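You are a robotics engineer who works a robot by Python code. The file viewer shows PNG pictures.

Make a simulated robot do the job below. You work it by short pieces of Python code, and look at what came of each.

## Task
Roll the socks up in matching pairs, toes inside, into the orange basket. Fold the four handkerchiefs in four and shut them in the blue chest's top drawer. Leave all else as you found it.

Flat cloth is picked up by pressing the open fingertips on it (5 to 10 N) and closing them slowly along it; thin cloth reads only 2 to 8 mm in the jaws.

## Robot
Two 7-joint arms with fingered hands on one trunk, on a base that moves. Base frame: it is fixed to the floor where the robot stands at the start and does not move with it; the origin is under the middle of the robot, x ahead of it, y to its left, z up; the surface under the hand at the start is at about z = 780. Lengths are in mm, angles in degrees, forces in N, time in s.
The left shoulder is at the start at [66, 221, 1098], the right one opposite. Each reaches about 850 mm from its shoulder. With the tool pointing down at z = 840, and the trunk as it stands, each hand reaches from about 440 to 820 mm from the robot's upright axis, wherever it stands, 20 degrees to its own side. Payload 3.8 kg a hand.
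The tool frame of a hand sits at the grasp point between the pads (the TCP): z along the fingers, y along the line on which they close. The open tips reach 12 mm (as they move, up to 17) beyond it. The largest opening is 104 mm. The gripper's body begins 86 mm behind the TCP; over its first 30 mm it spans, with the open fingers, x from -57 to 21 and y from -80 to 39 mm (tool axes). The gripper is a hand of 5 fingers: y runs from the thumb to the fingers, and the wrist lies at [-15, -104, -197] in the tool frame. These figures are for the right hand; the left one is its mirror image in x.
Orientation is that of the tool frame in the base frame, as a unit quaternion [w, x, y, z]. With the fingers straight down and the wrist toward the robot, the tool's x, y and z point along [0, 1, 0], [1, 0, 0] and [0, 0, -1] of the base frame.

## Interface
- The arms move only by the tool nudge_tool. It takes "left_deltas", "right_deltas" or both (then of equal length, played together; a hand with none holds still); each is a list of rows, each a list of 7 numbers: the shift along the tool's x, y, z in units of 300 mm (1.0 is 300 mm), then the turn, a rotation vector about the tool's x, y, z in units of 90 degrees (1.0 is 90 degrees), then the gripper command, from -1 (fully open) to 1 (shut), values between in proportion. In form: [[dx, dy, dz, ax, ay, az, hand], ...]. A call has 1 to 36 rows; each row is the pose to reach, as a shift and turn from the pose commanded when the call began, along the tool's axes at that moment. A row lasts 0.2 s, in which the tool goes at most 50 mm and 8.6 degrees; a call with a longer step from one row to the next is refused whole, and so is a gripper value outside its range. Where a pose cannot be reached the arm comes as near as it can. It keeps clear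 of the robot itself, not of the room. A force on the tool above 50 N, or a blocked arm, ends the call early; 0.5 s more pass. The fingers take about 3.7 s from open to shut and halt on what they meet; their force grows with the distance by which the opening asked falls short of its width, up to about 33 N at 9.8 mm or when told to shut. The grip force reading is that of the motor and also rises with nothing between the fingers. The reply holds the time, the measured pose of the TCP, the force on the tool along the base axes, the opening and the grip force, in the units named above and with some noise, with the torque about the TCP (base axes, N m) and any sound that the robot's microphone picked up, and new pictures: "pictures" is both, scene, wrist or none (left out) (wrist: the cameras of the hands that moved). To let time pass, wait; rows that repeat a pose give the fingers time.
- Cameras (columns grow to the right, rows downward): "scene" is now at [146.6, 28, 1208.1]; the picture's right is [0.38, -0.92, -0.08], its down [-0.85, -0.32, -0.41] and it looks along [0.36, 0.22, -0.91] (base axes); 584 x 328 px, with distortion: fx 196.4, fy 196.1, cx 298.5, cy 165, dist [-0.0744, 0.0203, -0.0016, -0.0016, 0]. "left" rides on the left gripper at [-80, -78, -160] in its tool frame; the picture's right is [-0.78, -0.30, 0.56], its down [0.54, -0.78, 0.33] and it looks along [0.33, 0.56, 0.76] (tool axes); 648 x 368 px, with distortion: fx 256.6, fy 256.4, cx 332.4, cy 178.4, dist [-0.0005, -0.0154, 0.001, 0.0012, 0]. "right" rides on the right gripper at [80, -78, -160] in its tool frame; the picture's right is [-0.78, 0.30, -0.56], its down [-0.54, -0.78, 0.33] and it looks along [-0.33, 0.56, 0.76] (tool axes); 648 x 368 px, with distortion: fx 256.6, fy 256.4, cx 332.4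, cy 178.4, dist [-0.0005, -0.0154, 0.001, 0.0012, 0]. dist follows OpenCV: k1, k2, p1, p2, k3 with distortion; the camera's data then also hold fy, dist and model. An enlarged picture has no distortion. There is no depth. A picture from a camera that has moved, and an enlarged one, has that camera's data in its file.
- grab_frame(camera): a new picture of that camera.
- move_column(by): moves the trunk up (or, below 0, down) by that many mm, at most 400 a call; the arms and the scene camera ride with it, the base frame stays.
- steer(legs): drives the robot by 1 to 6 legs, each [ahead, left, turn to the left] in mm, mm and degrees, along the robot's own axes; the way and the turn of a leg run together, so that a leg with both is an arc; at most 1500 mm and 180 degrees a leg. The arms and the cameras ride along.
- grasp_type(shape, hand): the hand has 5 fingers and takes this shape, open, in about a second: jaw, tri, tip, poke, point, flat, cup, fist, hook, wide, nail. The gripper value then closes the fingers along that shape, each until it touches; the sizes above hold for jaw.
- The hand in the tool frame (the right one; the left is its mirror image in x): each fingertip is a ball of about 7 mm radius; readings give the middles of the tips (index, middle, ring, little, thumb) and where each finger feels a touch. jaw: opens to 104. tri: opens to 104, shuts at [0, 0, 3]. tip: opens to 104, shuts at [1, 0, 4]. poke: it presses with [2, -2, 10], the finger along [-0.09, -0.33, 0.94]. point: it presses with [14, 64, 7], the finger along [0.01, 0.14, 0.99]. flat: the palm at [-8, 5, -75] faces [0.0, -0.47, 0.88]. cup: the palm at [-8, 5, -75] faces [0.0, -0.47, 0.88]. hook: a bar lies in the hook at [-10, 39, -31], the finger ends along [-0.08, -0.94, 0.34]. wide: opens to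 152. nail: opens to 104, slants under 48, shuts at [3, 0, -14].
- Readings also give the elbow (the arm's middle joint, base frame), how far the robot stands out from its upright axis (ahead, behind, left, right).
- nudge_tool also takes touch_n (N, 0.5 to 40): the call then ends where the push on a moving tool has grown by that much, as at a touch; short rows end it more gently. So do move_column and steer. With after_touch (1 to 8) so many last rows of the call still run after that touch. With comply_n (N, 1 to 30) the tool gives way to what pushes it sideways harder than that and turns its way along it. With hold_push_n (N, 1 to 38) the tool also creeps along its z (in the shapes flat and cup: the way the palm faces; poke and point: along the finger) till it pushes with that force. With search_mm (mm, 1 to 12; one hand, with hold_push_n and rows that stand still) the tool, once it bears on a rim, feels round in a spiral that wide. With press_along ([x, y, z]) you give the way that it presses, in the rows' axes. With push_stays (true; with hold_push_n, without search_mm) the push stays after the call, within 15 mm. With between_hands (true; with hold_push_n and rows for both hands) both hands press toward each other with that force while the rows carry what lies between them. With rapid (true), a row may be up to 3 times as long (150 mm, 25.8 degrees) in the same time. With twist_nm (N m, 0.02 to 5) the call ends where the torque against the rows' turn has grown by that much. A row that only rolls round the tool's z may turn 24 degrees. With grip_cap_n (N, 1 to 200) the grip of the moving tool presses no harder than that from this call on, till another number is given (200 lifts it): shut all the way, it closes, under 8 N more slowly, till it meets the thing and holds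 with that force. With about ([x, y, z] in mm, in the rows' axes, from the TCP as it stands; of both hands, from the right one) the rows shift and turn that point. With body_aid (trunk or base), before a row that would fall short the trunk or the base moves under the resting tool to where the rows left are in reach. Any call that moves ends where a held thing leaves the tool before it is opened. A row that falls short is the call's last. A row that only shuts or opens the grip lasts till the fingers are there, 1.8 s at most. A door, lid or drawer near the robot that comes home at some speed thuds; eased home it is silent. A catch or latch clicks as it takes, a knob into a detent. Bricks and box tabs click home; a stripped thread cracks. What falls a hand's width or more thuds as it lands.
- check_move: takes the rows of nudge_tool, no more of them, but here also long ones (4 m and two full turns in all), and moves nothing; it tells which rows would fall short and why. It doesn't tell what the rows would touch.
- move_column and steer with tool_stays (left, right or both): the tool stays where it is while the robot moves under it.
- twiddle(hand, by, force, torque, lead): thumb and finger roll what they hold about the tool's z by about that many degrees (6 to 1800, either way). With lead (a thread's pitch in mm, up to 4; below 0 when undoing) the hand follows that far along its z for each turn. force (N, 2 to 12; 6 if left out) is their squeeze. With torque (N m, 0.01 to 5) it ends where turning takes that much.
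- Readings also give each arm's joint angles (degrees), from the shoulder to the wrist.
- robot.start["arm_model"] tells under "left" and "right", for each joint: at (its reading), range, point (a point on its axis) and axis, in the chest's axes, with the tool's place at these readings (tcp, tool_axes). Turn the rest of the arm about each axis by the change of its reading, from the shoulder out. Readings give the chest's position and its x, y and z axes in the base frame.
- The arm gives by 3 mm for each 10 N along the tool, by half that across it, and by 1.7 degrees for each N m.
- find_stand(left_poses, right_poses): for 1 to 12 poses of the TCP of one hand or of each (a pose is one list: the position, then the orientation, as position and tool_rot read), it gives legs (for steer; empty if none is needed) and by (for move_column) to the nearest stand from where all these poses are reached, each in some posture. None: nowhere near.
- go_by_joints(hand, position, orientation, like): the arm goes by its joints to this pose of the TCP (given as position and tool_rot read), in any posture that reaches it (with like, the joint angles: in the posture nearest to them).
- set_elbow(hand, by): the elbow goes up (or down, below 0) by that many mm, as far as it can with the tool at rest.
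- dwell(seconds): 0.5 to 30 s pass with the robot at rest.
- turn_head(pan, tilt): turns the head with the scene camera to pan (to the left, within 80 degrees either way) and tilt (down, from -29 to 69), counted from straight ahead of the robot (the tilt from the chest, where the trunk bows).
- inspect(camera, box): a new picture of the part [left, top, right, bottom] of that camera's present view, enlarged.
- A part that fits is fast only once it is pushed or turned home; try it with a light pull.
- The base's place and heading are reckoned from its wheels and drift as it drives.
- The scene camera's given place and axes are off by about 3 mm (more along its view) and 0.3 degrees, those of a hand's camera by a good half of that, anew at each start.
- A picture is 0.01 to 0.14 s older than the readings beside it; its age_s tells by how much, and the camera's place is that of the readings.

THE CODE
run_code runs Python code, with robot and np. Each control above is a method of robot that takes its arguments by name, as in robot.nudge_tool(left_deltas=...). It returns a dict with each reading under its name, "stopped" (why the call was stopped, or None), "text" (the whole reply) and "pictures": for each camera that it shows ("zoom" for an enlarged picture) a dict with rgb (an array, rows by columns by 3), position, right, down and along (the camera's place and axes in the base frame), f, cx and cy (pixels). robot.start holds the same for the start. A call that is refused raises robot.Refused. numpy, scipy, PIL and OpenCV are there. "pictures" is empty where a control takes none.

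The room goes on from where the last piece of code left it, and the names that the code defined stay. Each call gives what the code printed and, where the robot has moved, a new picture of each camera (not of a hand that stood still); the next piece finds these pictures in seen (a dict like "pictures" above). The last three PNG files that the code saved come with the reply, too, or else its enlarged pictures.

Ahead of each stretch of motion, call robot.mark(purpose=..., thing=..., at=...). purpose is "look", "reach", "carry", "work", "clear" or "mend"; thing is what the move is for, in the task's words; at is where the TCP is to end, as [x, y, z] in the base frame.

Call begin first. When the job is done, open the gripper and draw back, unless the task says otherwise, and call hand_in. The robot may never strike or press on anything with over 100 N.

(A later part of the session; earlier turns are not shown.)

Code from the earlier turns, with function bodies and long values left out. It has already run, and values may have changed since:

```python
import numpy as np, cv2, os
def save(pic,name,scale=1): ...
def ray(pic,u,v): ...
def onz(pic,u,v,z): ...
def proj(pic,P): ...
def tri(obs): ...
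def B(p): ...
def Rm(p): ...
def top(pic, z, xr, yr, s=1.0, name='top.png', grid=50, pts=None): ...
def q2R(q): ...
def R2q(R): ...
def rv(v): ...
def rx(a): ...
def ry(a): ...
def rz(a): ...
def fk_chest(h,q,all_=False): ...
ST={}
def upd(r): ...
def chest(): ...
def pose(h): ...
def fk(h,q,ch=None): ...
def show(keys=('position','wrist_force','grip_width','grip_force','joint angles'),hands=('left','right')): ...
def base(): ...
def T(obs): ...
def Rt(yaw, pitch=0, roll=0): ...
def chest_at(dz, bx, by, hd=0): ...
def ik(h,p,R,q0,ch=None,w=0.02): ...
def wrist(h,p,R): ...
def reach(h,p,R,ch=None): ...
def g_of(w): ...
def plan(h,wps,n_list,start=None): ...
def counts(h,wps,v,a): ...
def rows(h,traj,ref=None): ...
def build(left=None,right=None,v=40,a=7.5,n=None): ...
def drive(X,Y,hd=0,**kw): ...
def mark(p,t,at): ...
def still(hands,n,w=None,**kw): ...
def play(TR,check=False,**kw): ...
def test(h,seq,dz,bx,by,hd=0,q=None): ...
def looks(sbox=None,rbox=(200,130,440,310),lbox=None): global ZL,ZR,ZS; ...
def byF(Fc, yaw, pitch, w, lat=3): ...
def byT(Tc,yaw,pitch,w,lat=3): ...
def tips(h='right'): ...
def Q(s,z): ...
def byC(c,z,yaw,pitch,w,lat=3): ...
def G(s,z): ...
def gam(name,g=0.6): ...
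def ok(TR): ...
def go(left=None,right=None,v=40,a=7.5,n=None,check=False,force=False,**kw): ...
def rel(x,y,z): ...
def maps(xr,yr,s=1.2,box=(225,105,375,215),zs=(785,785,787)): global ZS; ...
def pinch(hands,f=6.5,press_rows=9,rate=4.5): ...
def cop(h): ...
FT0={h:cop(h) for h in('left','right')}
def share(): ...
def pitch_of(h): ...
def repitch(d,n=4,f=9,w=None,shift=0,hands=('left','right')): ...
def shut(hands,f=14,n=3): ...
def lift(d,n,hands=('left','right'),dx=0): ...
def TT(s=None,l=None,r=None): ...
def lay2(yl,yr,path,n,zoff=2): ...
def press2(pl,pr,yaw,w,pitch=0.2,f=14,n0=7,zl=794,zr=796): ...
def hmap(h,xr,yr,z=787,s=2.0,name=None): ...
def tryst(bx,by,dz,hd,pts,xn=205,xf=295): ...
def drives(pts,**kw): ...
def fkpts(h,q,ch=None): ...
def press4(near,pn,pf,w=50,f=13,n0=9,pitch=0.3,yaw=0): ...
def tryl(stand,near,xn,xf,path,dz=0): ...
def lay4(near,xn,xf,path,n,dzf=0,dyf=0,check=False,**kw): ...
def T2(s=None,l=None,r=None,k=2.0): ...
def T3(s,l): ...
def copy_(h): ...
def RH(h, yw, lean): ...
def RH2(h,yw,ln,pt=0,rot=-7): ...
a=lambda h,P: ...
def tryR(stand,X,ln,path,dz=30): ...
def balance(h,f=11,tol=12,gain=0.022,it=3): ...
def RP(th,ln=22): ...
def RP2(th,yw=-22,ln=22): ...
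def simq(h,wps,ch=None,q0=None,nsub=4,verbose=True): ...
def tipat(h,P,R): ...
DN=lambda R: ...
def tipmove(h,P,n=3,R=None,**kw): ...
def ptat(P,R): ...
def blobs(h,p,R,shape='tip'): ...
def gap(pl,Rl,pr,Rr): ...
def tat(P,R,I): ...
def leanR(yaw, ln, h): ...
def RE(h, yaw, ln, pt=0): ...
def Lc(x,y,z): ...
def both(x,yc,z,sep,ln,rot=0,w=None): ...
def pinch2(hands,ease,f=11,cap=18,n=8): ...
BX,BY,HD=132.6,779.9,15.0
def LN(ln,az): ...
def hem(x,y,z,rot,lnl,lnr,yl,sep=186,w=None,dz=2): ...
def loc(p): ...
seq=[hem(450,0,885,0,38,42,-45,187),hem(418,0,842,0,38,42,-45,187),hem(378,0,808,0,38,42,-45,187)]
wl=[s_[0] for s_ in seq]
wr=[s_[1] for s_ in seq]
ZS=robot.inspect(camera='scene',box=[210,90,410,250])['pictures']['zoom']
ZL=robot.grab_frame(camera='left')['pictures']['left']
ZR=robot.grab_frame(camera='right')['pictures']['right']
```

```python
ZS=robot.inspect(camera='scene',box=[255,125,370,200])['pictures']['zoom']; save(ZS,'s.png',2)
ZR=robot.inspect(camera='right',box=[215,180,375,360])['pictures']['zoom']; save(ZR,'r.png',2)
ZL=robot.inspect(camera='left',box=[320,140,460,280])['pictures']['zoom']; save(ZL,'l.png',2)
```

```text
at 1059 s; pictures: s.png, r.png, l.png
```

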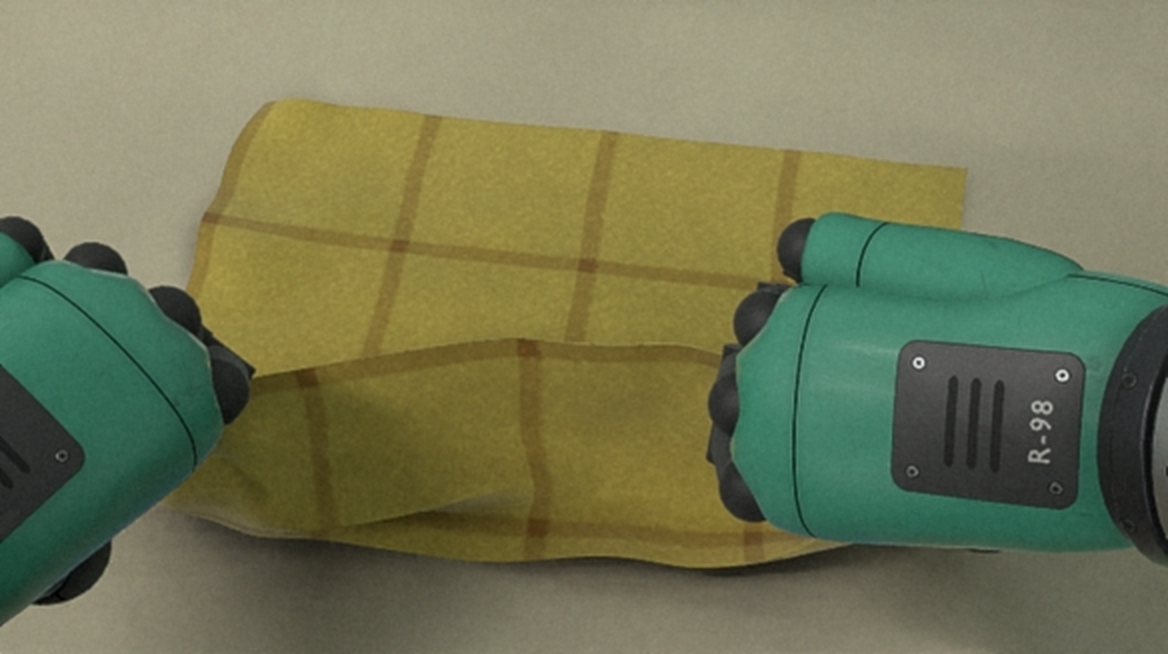

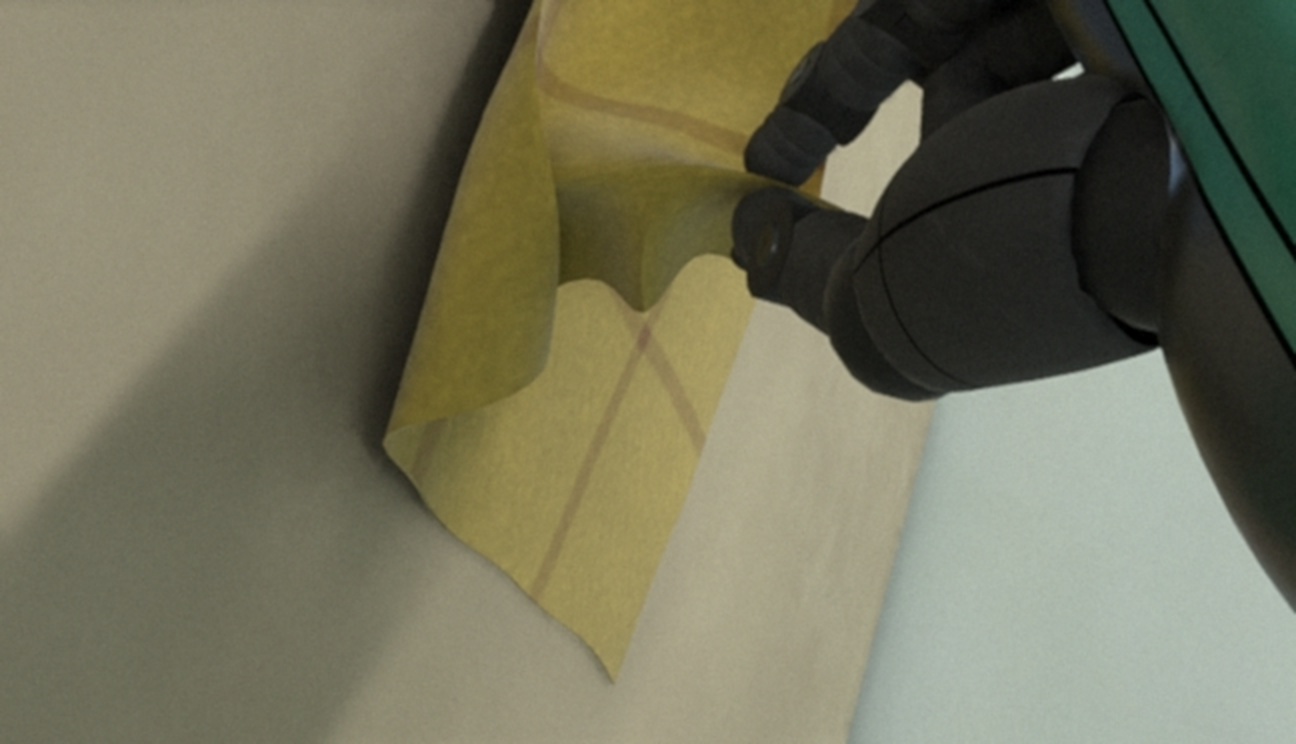

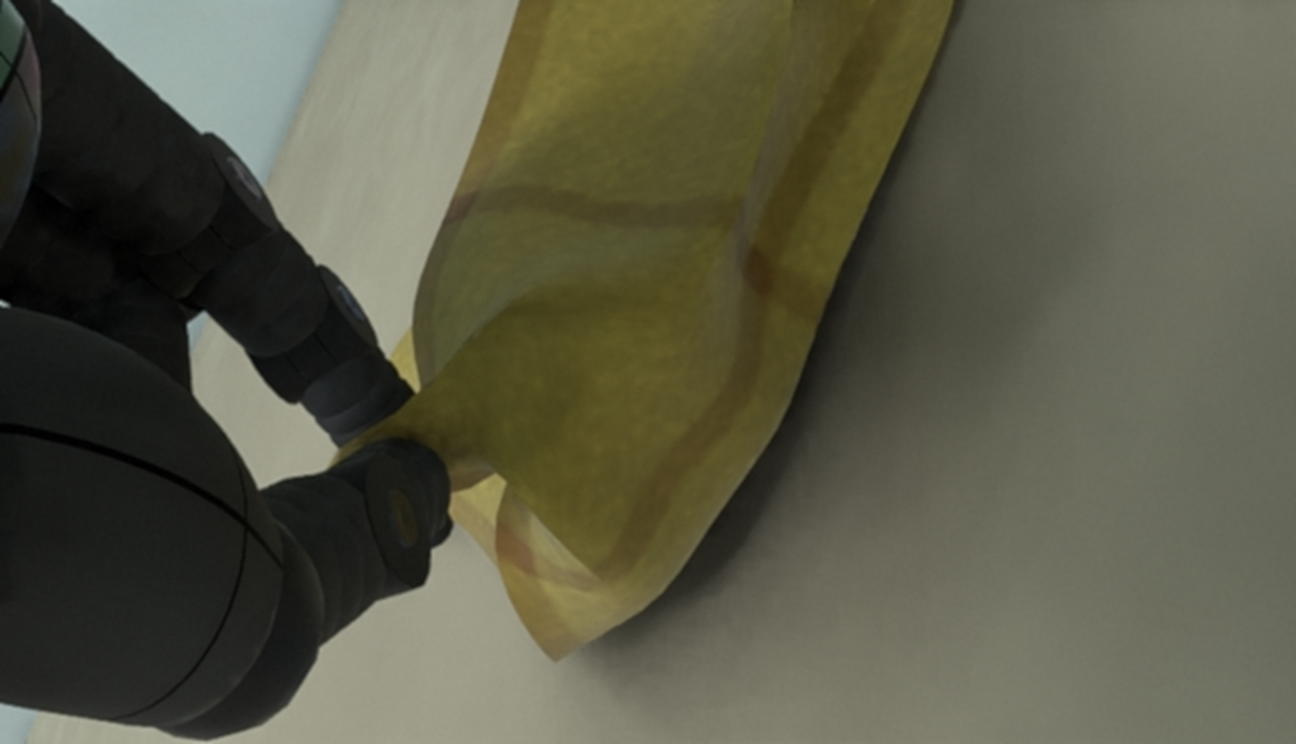

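```python
for nm,(u,v) in dict(FL=(268,103),f1=(432,115),f2=(609,132),f3=(793,151),FR=(967,168),m0=(203,217),m1=(400,246),m2=(588,265)).items():
    print(nm,loc(Rm(onz(ZS,u/2,v/2,784))))
print('FR',loc(T2(s=(967,168),r=(614,682))[0]),'foldR',loc(Rm(onz(ZR,384/2,442/2,798))),'stripeR',loc(Rm(onz(ZR,415/2,480/2,790))),'foldL',loc(Rm(onz(ZL,555/2,660/2,792))))
```

```text
FL [600.  77. 784.]
f1 [594.  14. 784.]
f2 [585. -53. 784.]
f3 [ 576. -121.  784.]
FR [ 568. -185.  784.]
m0 [543.  97. 784.]
m1 [530.  25. 784.]
m2 [521. -42. 784.]
FR [ 559. -179.  792.] foldR [ 410. -153.  798.] stripeR [ 435. -155.  790.] foldL [446. 113. 792.]
at 1059 s; pictures: none, as the robot has not moved
```

```python
seq=[hem(450,-6,868,-1,36,38,-45,188),hem(490,-14,876,-3,30,32,-45,189),hem(528,-20,855,-5,22,24,-45,190)]
wl=[s_[0] for s_ in seq]; wr=[s_[1] for s_ in seq]
mark('work','yellow handkerchief: first fold',Lc(560,-118,802))
r=go(left=wl,right=wr,n=[2,3,3]); show()
ZS=robot.inspect(camera='scene',box=[245,110,385,205])['pictures']['zoom']; save(ZS,'s.png',2)
ZR=robot.inspect(camera='right',box=[160,60,400,360])['pictures']['zoom']; save(ZR,'r.png',2)
ZL=robot.inspect(camera='left',box=[280,10,540,320])['pictures']['zoom']; save(ZL,'l.png',2)
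```

```text
>> ['stops so far: 1']
t 1061.5 stopped None base [132.6 779.9  15. ] chest [ 146.1  784.4 1136.5] tilt 9.2 travel [-210.0, 247.0]
left [631.5 991.  854.3] z [0.37, 0.07, -0.93] y [0.77, -0.58, 0.26] F [ 0.2 -0.3  0.9] w 7.2 gf 14.7 q [45.4, 45.6, -49.1, 115.8, 39.3, -49.8, 2.8]
right [665.1 804.6 855.7] z [0.4, 0.07, -0.91] y [-0.14, 0.99, 0.01] F [-0.3  0.5  0.5] w 6.4 gf 8.2 q [43.3, 46.0, -38.4, 111.8, 66.6, -63.0, -48.0]
at 1062 s; pictures: scene, right, left, s.png, r.png, l.png
```

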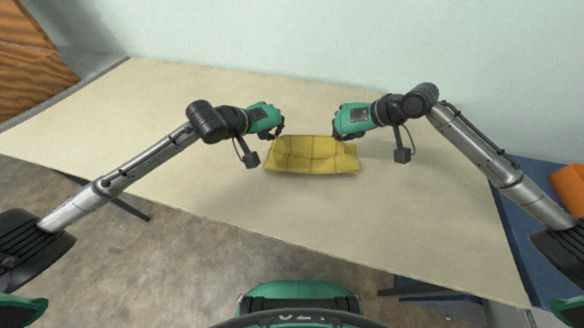

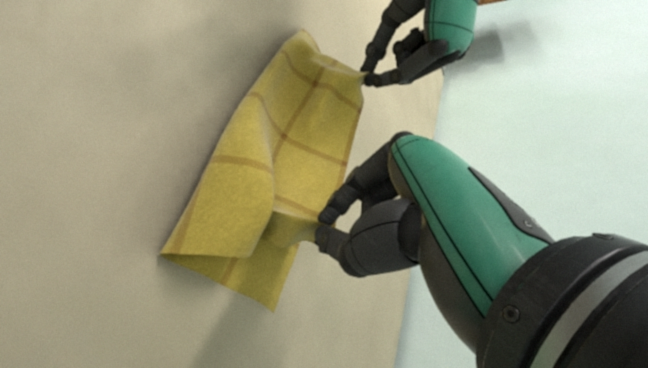

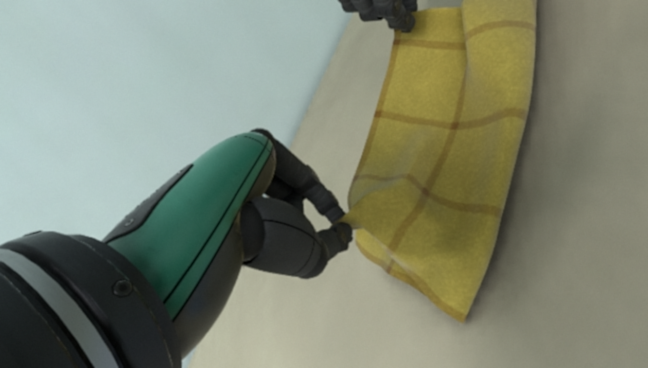

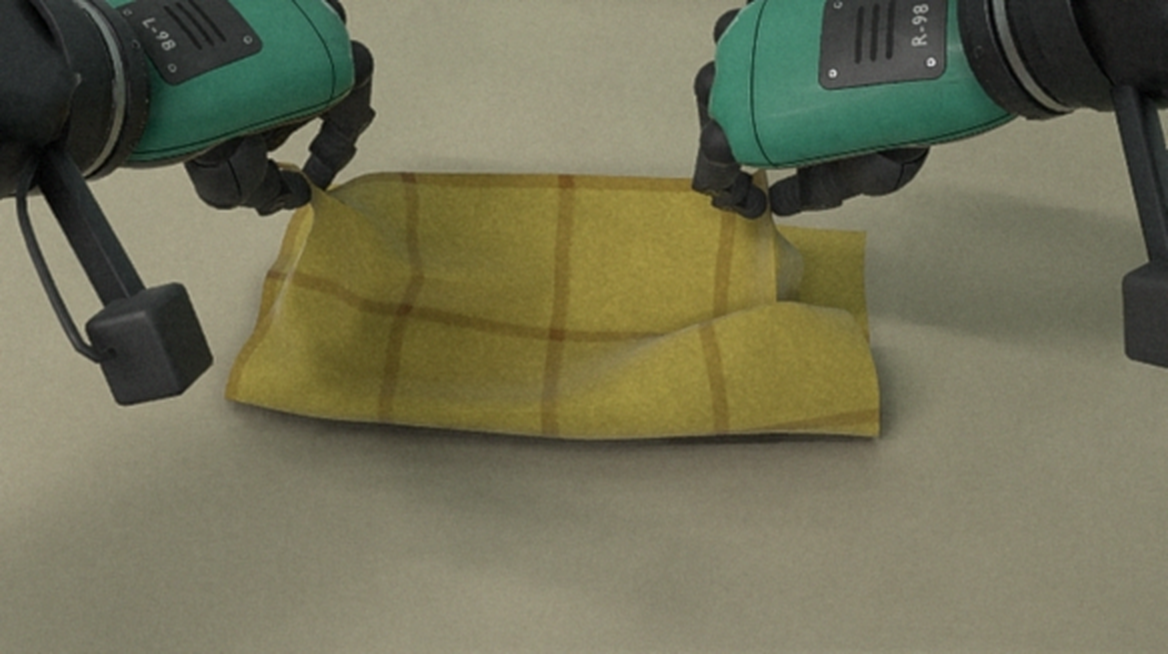

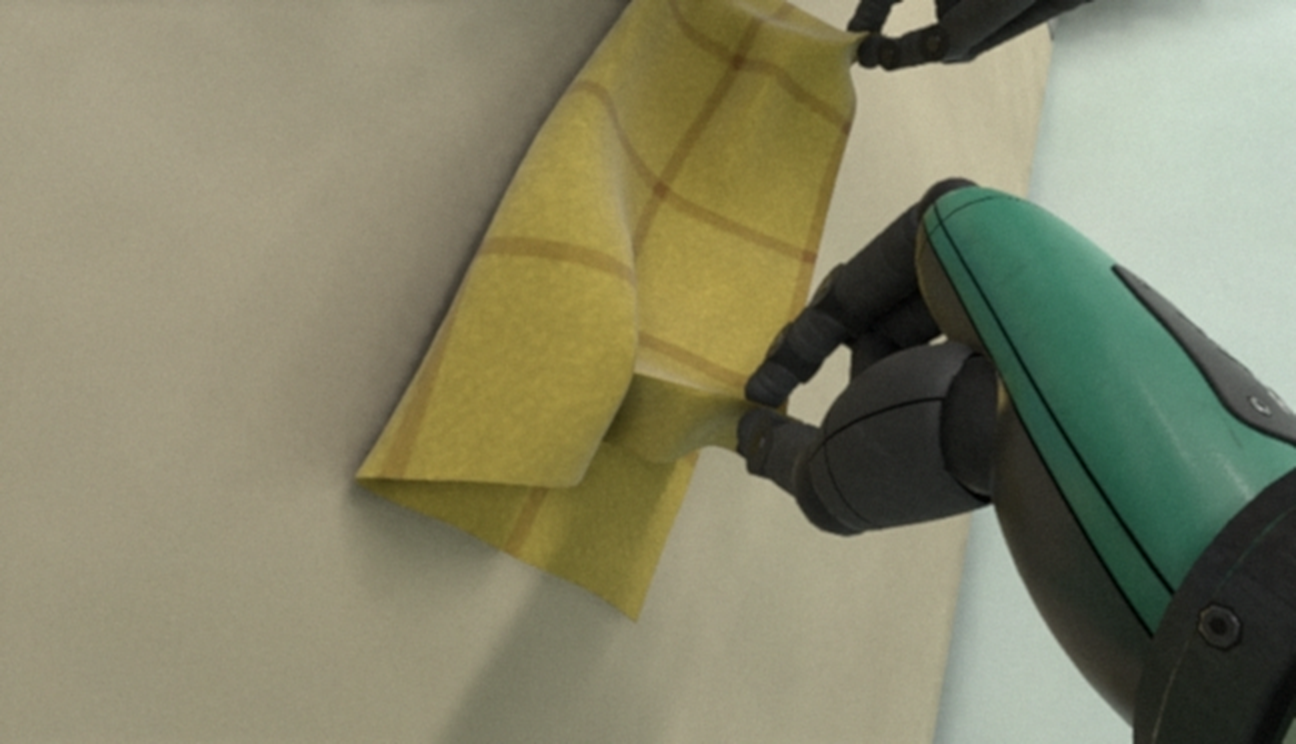

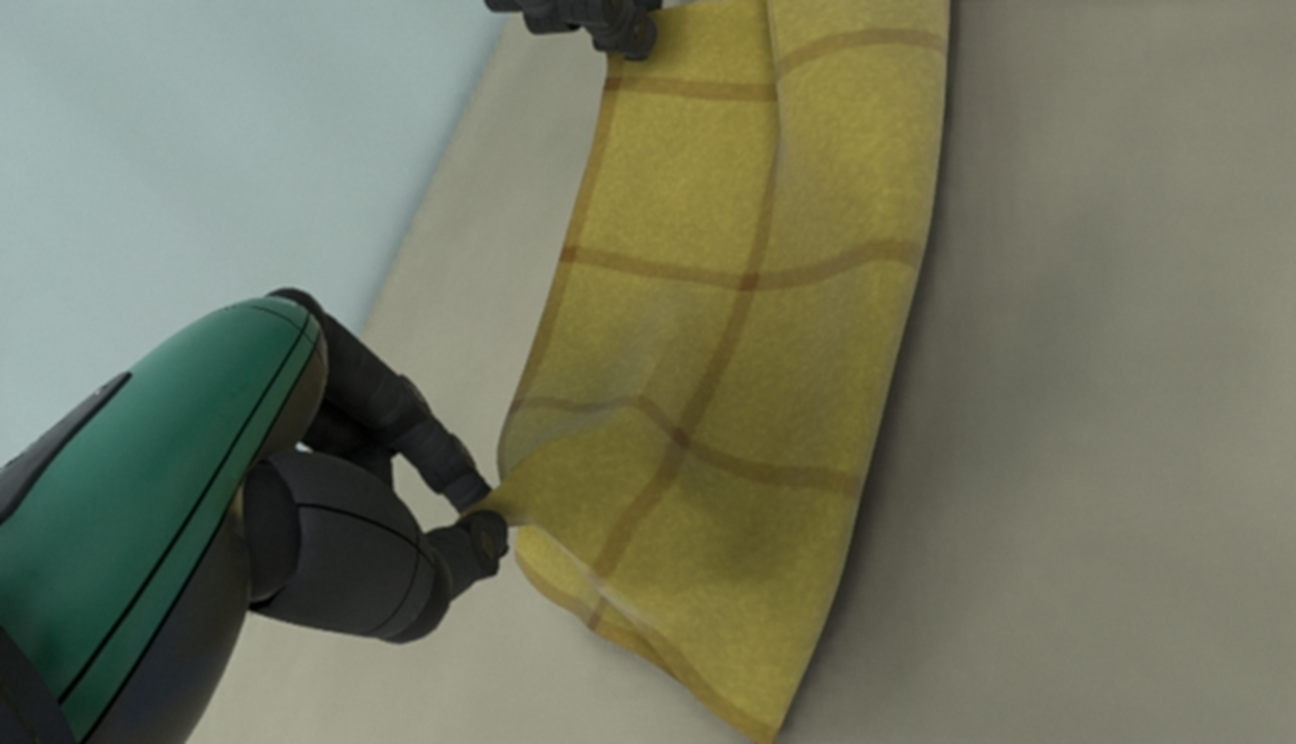

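```python
print('FR',loc(T2(s=(865,232),r=(637,622))[0]),loc(Rm(onz(ZS,865/2,232/2,784))),'foldR',loc(T2(s=(879,437),r=(356,479))[0]),'foldL',loc(T2(s=(226,398),l=(772,744))[0]))
print('m0',loc(Rm(onz(ZS,268/2,275/2,784))),loc(Rm(onz(ZL,592/2,630/2,784))),'hem',[loc(Rm(onz(ZR,u/2,v/2,786))) for u,v in [(637,622),(695,458),(510,552)]])
print(loc(pose('left')[0]),loc(pose('right')[0]))
```

```text
FR [ 555. -178.  801.] [ 571. -185.  784.] foldR [ 446. -165.  800.] foldL [475. 108. 782.]
m0 [543.  96. 784.] [546.  97. 784.] hem [array([ 571., -178.,  786.]), array([ 575., -114.,  786.]), array([ 506., -168.,  786.])]
[537.  75. 854.] [ 521. -114.  856.]
at 1062 s; pictures: none, as the robot has not moved
```

```python
seq=[hem(556,-23,828,-6,15,17,-45,190),hem(573,-24,803,-6.3,8,10,-45,190)]
wl=[s_[0] for s_ in seq]; wr=[s_[1] for s_ in seq]
r=go(left=wl,right=wr,n=[3,4]); show()
print(loc(pose('left')[0]),loc(pose('right')[0]))
ZS=robot.inspect(camera='scene',box=[245,110,385,205])['pictures']['zoom']; save(ZS,'s.png',2)
ZR=robot.inspect(camera='right',box=[160,60,400,360])['pictures']['zoom']; save(ZR,'r.png',2)
ZL=robot.inspect(camera='left',box=[280,60,560,368])['pictures']['zoom']; save(ZL,'l.png',2)
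```

```text
>> ['stops so far: 1']
t 1063.9 stopped None base [132.6 779.9  15. ] chest [ 146.4  784.2 1135.9] tilt 9.2 travel [-210.0, 247.0]
left [678.2 998.6 802.9] z [0.13, 0.02, -0.99] y [0.8, -0.6, 0.1] F [-0.  -0.3  0.7] w 7.2 gf 14.8 q [55.6, 34.9, -54.2, 91.5, 57.5, -54.0, -11.1]
right [706.  811.3 804.6] z [0.17, 0.03, -0.99] y [-0.12, 0.99, 0.01] F [-0.2  0.6  1. ] w 6.4 gf 7.9 q [51.2, 35.1, -41.5, 87.0, 74.7, -70.2, -55.5]
[584.  70. 803.] [ 562. -118.  805.]
at 1065 s; pictures: scene, right, left, s.png, r.png, l.png
```

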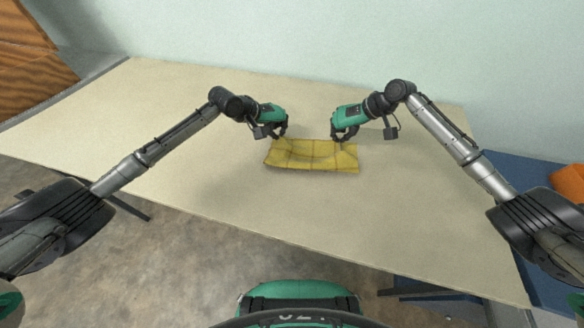

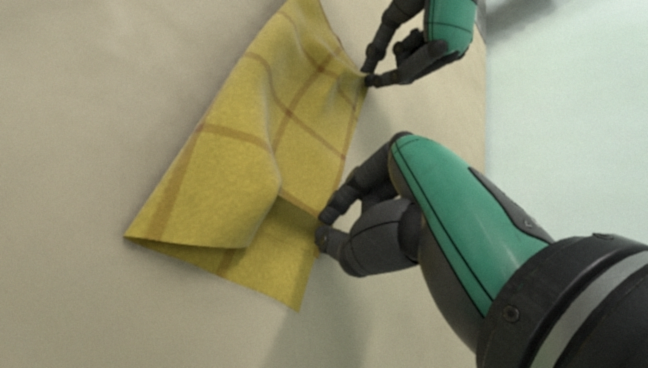

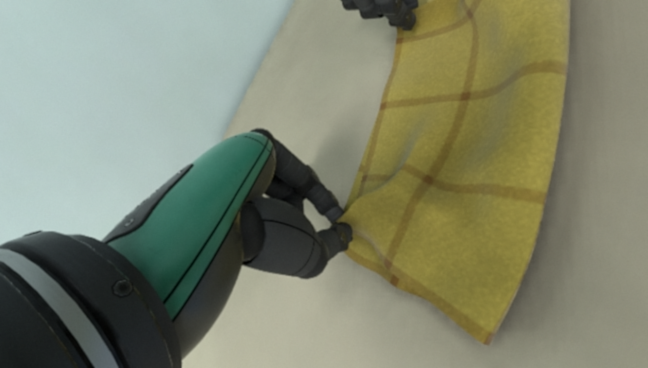

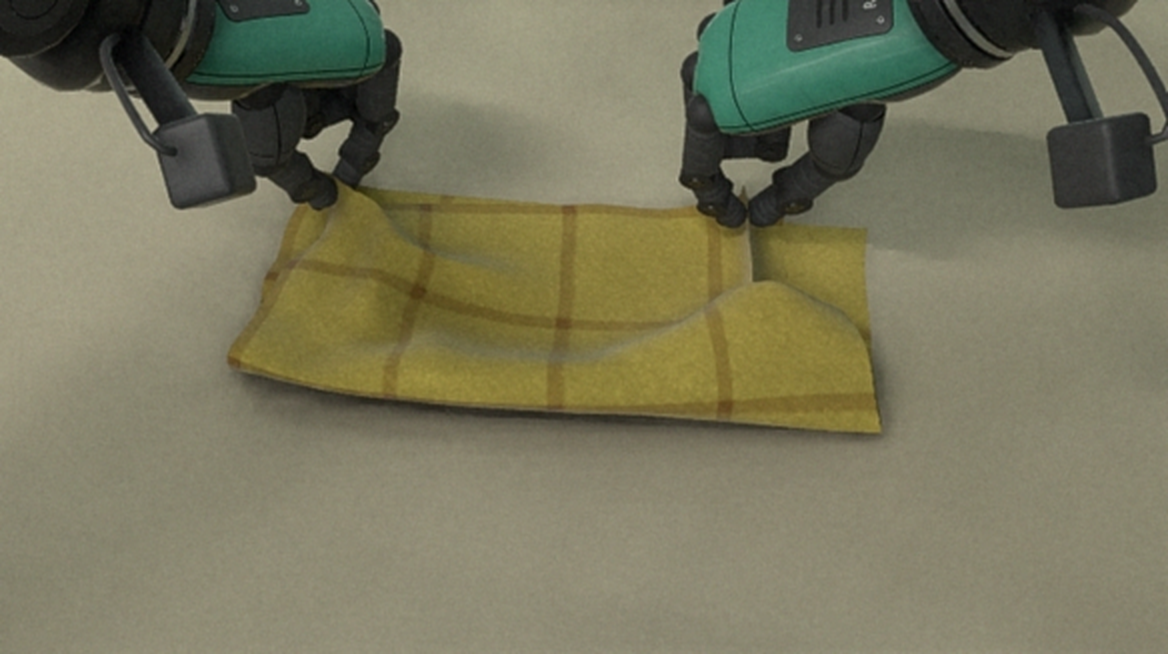

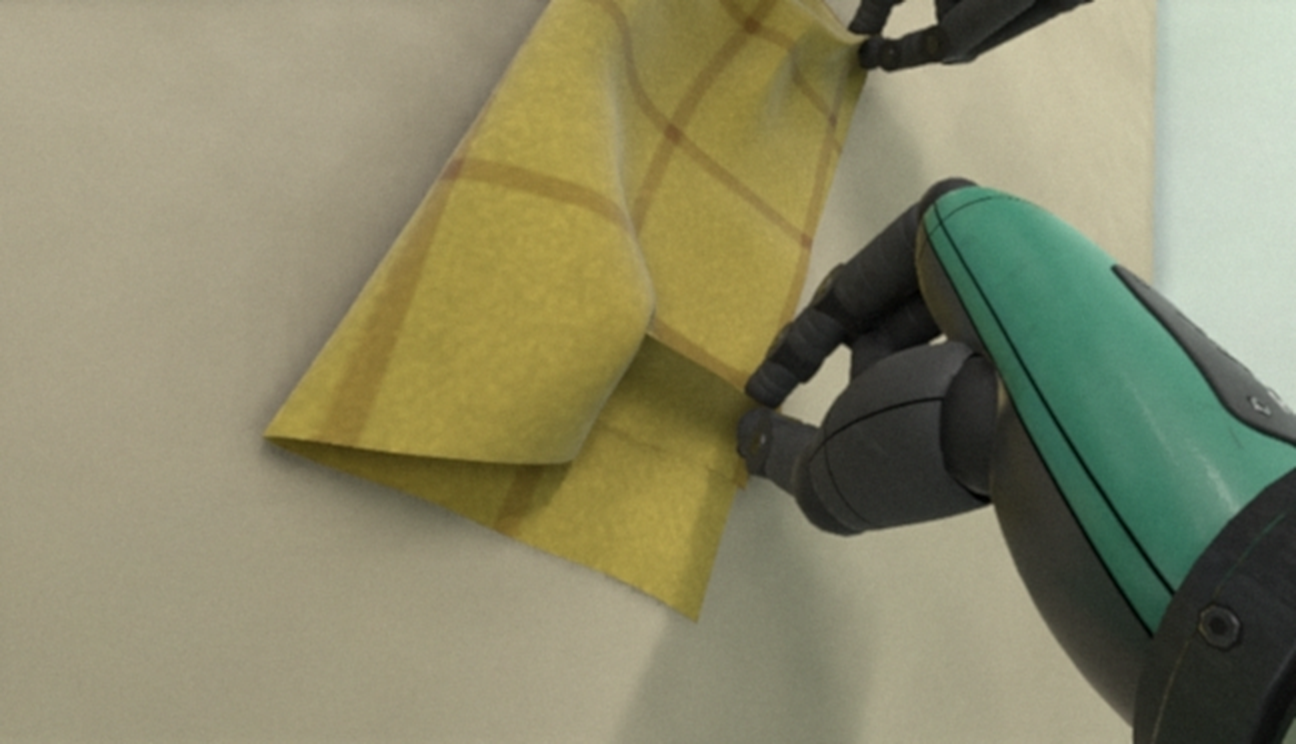

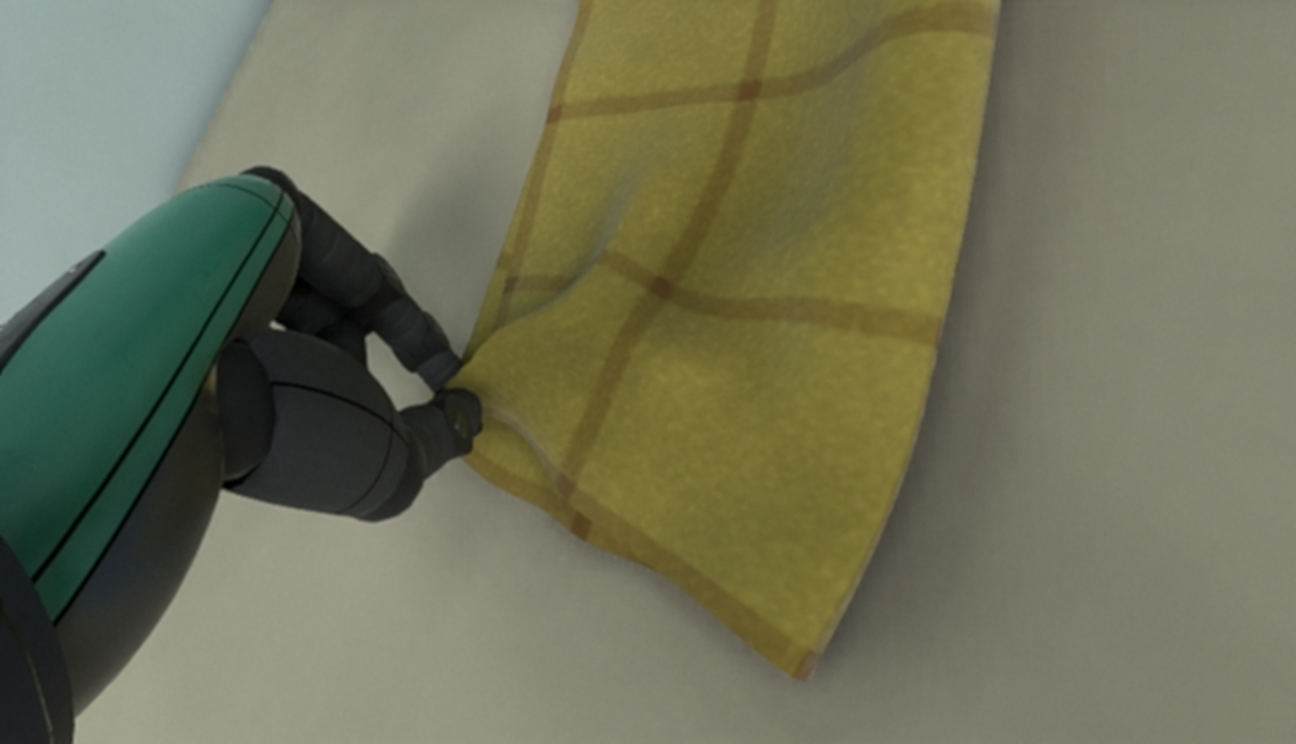

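```python
FT0['right']=cop('right')
p,R=pose('right')
Rr=LN(6,HD-6.3)@Rt(HD-6.3+88)
r=go(right=[(np.array([p[0],p[1],797.5]),Rr,None)],n=[2])
r=still(['right'],3,hold_push_n=7)
print(np.round(copy_('right'),1),ST.get('right_touch'),tips('right')[[0,4]].round(1).tolist(),r['stopped'])
ZR=robot.inspect(camera='right',box=[220,150,400,330])['pictures']['zoom']; save(ZR,'r0.png',1.5)
p,R=pose('right'); d=R[:,1].copy(); d[2]=0
n=8
TR={'right':[(p-d*(19*(i+1)/n),R,g_of(6+38*(i+1)/n)) for i in range(n)]}
r=play(TR,hold_push_n=6)
print(np.round(copy_('right'),1),tips('right')[[0,4]].round(1).tolist(),r['stopped'],ST['right_grip_width'])
ZR=robot.inspect(camera='right',box=[160,100,400,360])['pictures']['zoom']; save(ZR,'r.png',2)
ZS=robot.inspect(camera='scene',box=[245,110,385,205])['pictures']['zoom']; save(ZS,'s.png',2)
```

```text
>> ['stops so far: 1']
  >> ['stops so far: 1']
[5.1 1.8] [[4.1, 26.4, 11.9], None, None, None, [4.4, -29.5, 11.7]] [[703.1, 817.5, 793.8], [707.6, 804.9, 795.4]] None
  >> ['stops so far: 1']
[ 2.2 -1.8] [[705.3, 813.1, 793.2], [712.4, 764.9, 792.8]] None 40.0
at 1070 s; pictures: scene, right, r0.png, r.png, s.png
```

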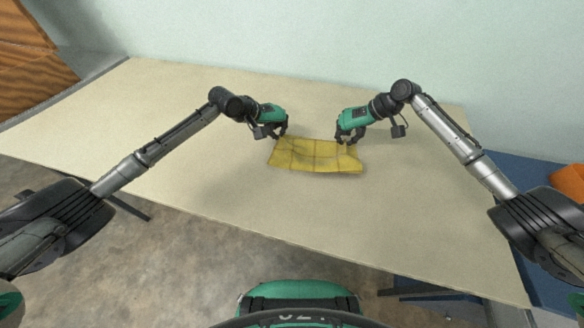

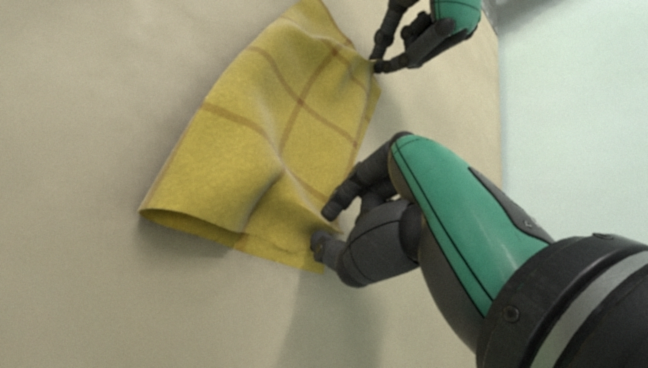

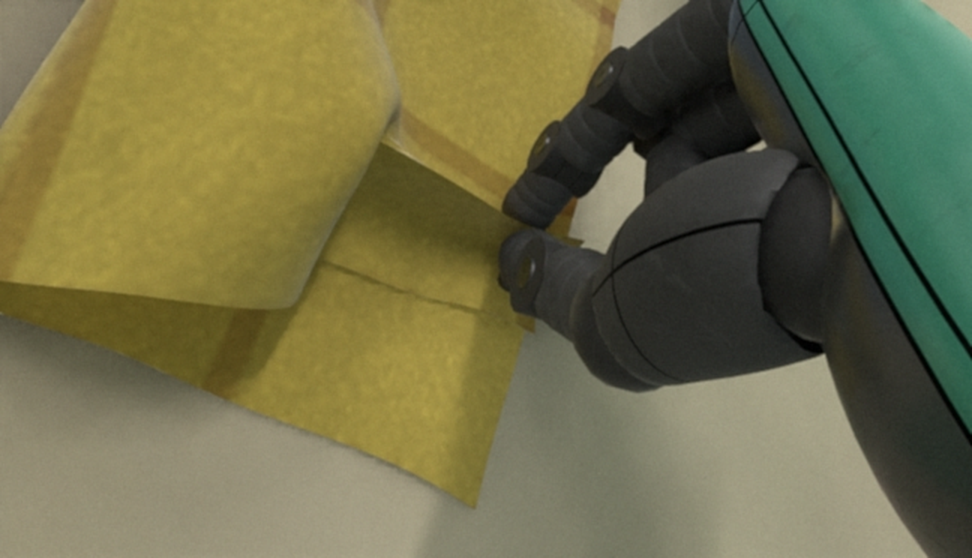

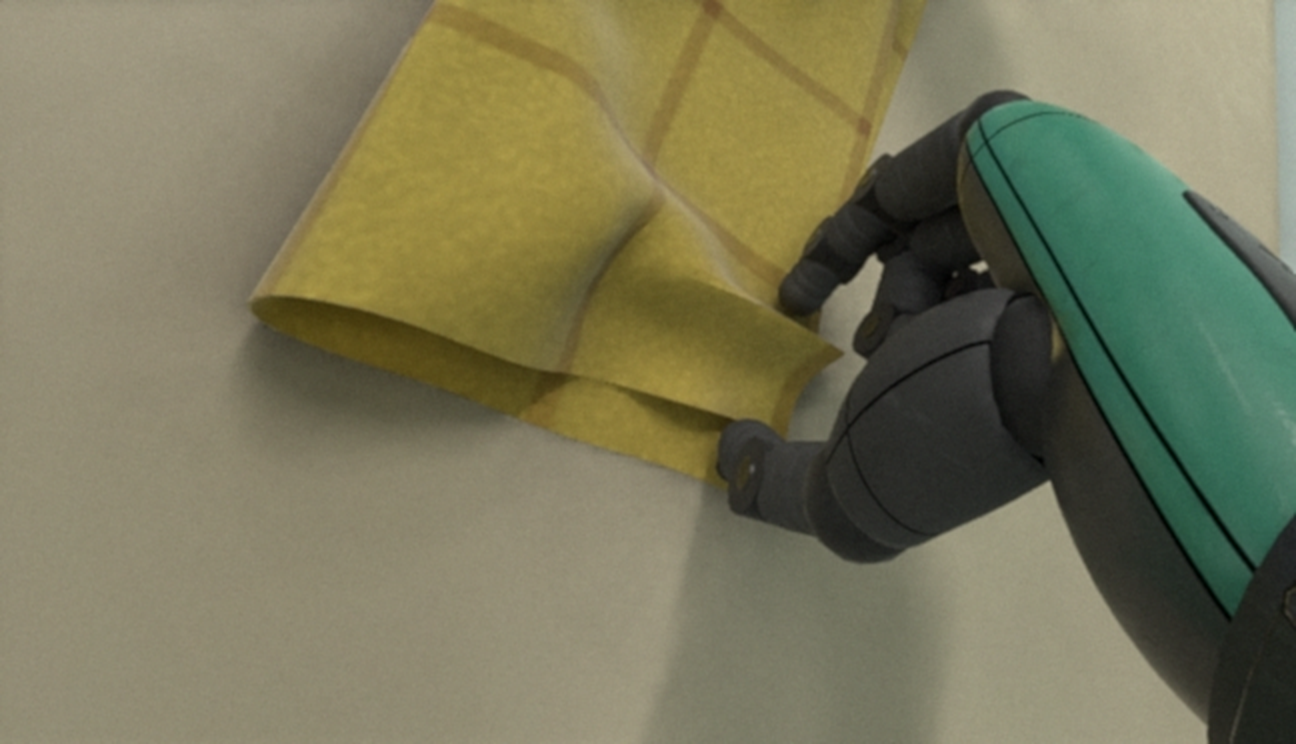

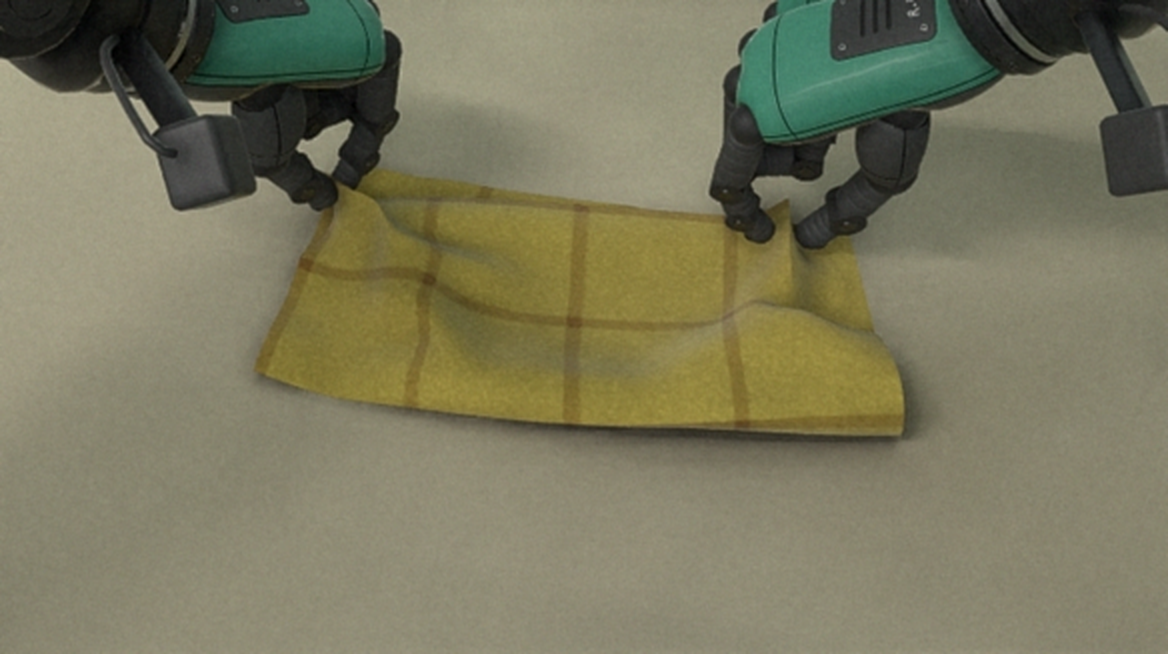

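```python
mark('clear','yellow handkerchief',Lc(560,-150,850))
pL,RLc=pose('left'); pR,RRc=pose('right')
r=go(left=[(pL+np.array([0,0,1]),RLc,30),(pL+np.array([0,6,22]),RLc,40),(Lc(560,110,860),Rt(HD-70,4),60)],right=[(pR+np.array([0,0,6]),RRc,40),(pR+np.array([0,-3,28]),RRc,44),(Lc(545,-190,862),Rt(HD+80,4),60)],n=[4,2,4])
ZS=robot.inspect(camera='scene',box=[250,110,380,200])['pictures']['zoom']; save(ZS,'s.png',2)
ZR=robot.inspect(camera='right',box=[130,30,380,290])['pictures']['zoom']; save(ZR,'r.png',2)
ZL=robot.inspect(camera='left',box=[280,20,560,300])['pictures']['zoom']; save(ZL,'l.png',2)
```

```text
>> ['stops so far: 1']
at 1073 s; pictures: scene, right, left, s.png, r.png, l.png
```

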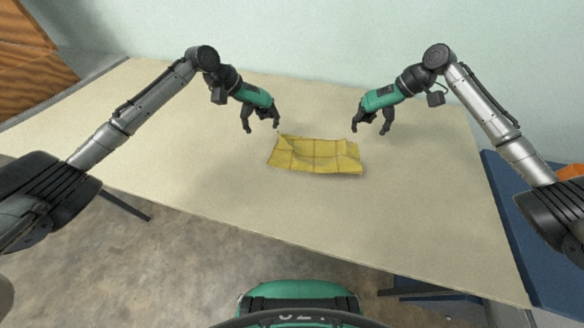

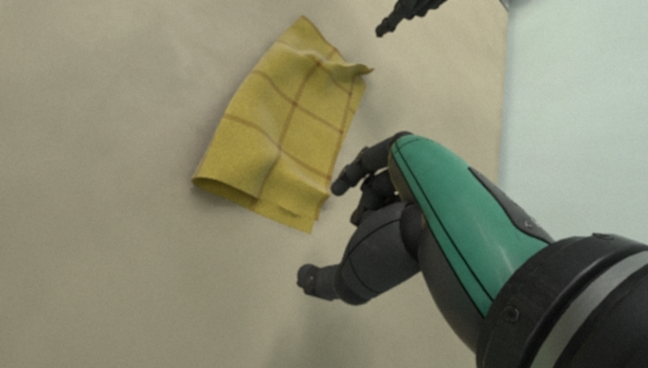

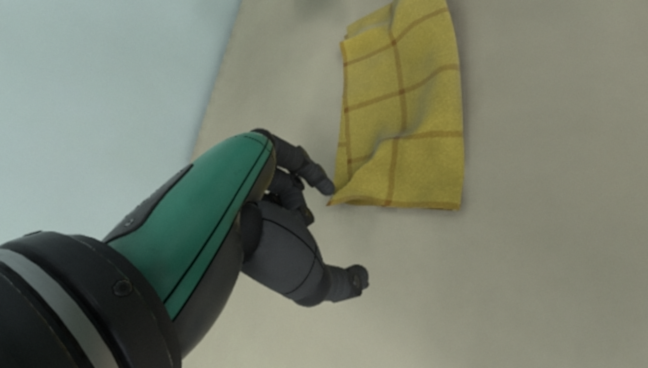

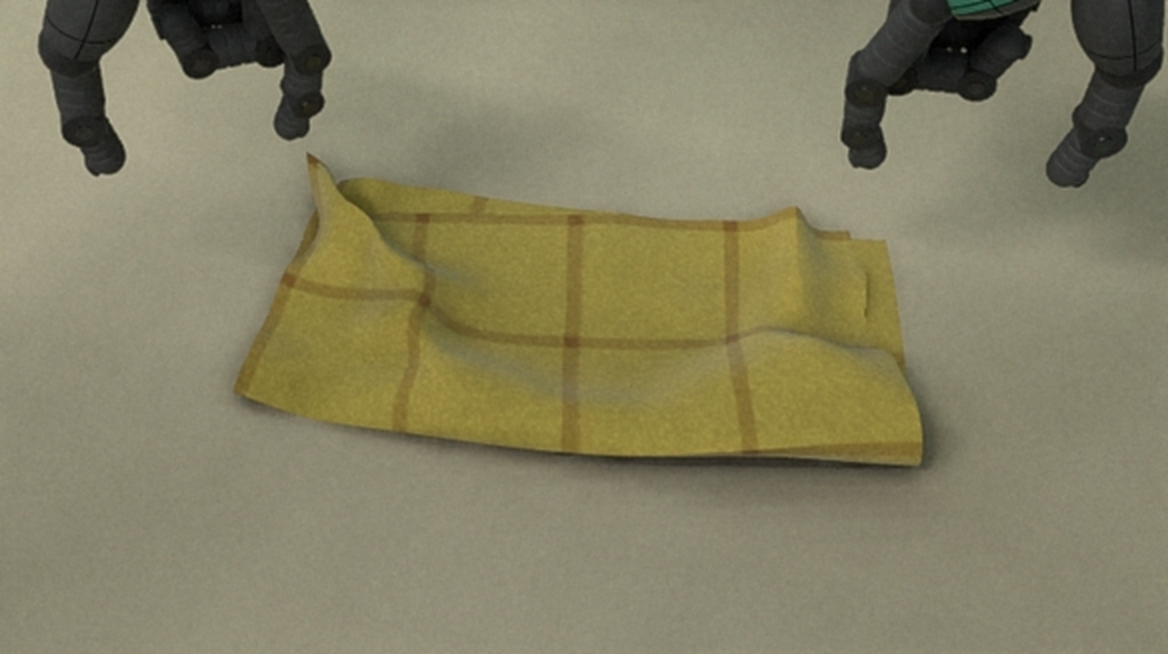

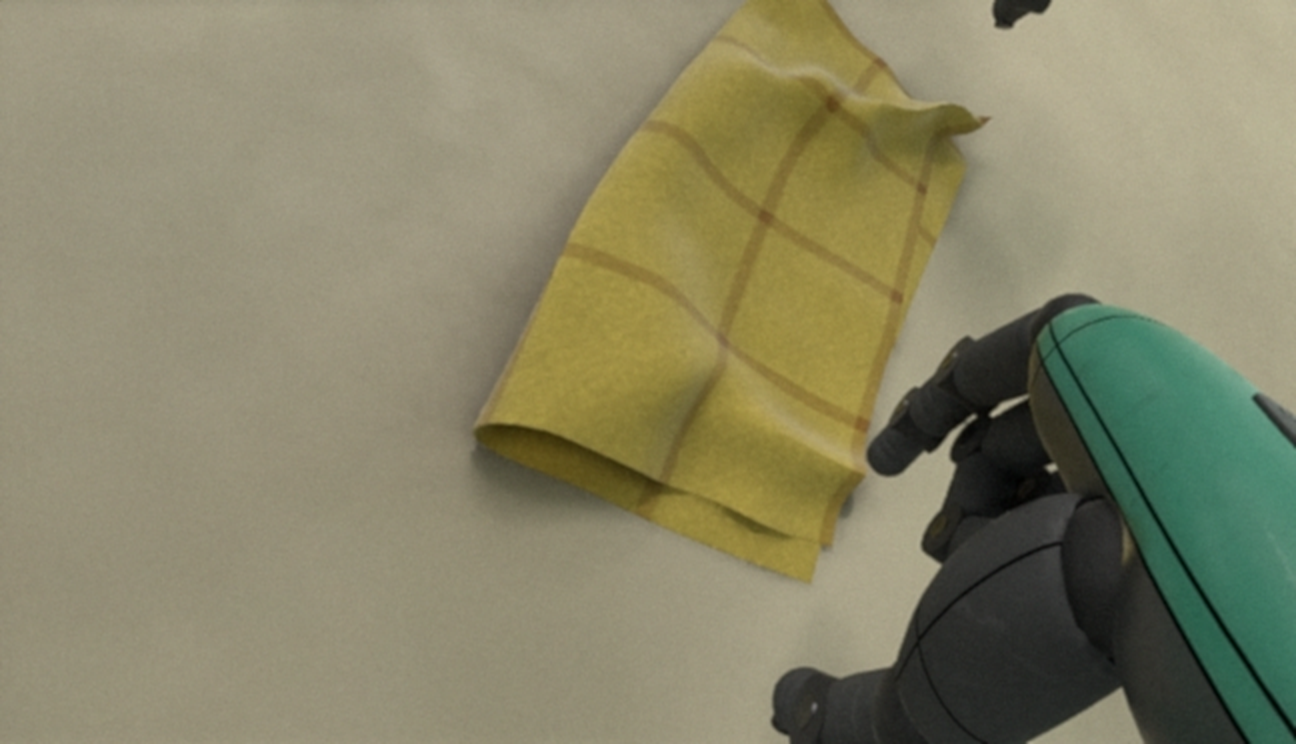

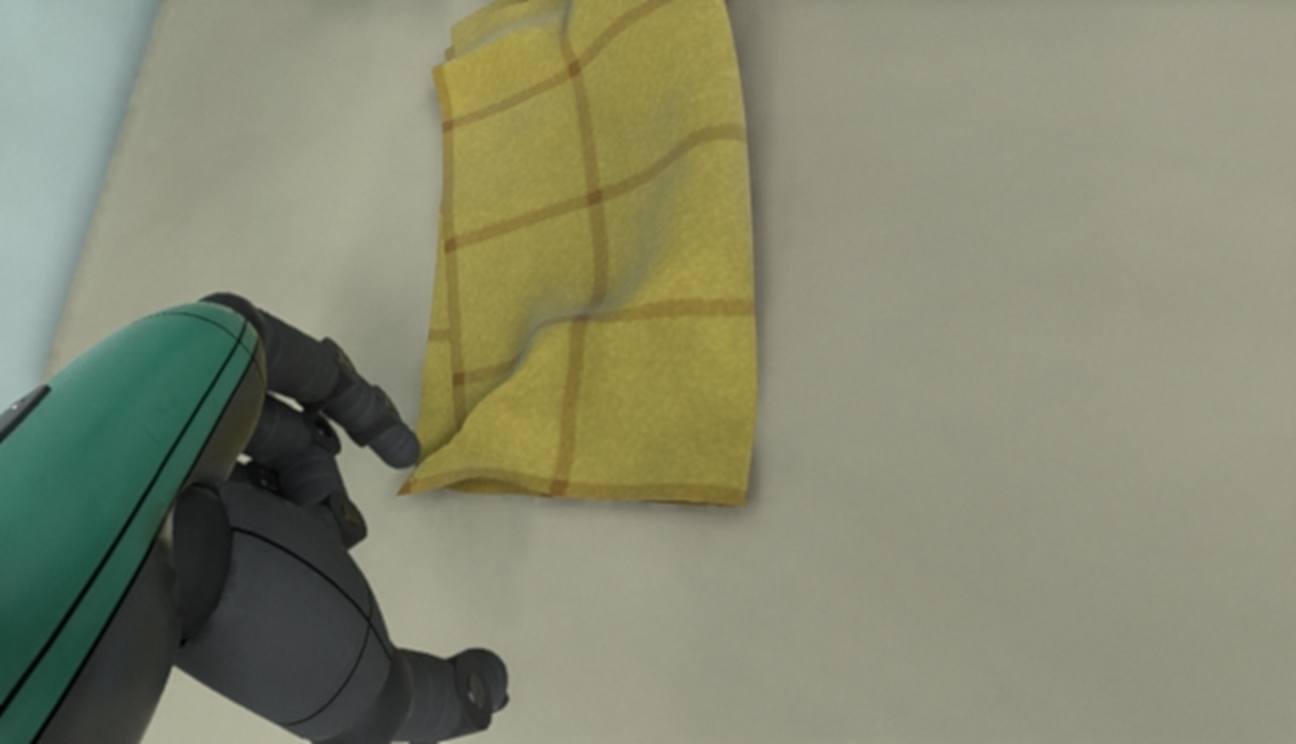

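```python
P={}
for nm,s_,l_,r_ in [('loFR',(886,240),None,(811,582)),('topFR',(850,231),None,(831,548)),('ridge',(797,207),(432,68),(865,475)),('t3',(730,222),(443,126),(868,425)),('t2',(576,216),(446,245),(903,298)),('t1',(423,214),(453,381),(927,191)),('lo1',(481,198),(429,335),(934,243)),('topFL',(308,153),(398,494),(992,118)),('loFL',(345,180),None,(965,165)),('foldL',(235,390),(746,506),None),('foldR',(920,465),None,(473,435)),('c11',(425,299),(580,317),(832,103)),('c12',(571,342),(595,197),(766,217)),('c13',(733,339),(574,69),(724,342))]:
    p,e=T2(s_,l_,r_); P[nm]=p; print(nm,loc(p),e,loc(Rm(onz(ZS,s_[0]/2,s_[1]/2,785))))
```

```text
loFR [ 565. -182.  795.] [1.3, 1.3] [ 572. -186.  785.]
topFR [ 571. -167.  794.] [0.9, 0.9] [ 578. -171.  785.]
ridge [ 575. -140.  805.] [2.5, 2.4, 2.0] [ 592. -149.  785.]
t3 [ 577. -114.  793.] [2.2, 2.2, 1.6] [ 583. -118.  785.]
t2 [581. -46. 792.] [1.9, 2.1, 1.6] [586. -48. 785.]
t1 [583.  23. 790.] [1.7, 2.5, 1.9] [587.  21. 785.]
lo1 [594.  -4. 789.] [1.6, 2.7, 2.2] [597.  -5. 785.]
topFL [601.  74. 809.] [1.3, 2.3, 1.9] [626.  76. 785.]
loFL [602.  57. 790.] [1.3, 1.3] [608.  58. 785.]
foldL [484.  96. 790.] [0.4, 0.4] [488.  97. 785.]
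foldR [ 446. -174.  795.] [1.5, 1.5] [ 452. -179.  785.]
c11 [520.  20. 805.] [1.3, 2.6, 2.6] [537.  19. 785.]
c12 [512. -42. 788.] [1.2, 2.0, 1.6] [513. -43. 785.]
c13 [ 510. -109.  793.] [1.9, 1.8, 1.5] [ 515. -112.  785.]
at 1073 s; pictures: none, as the robot has not moved
```

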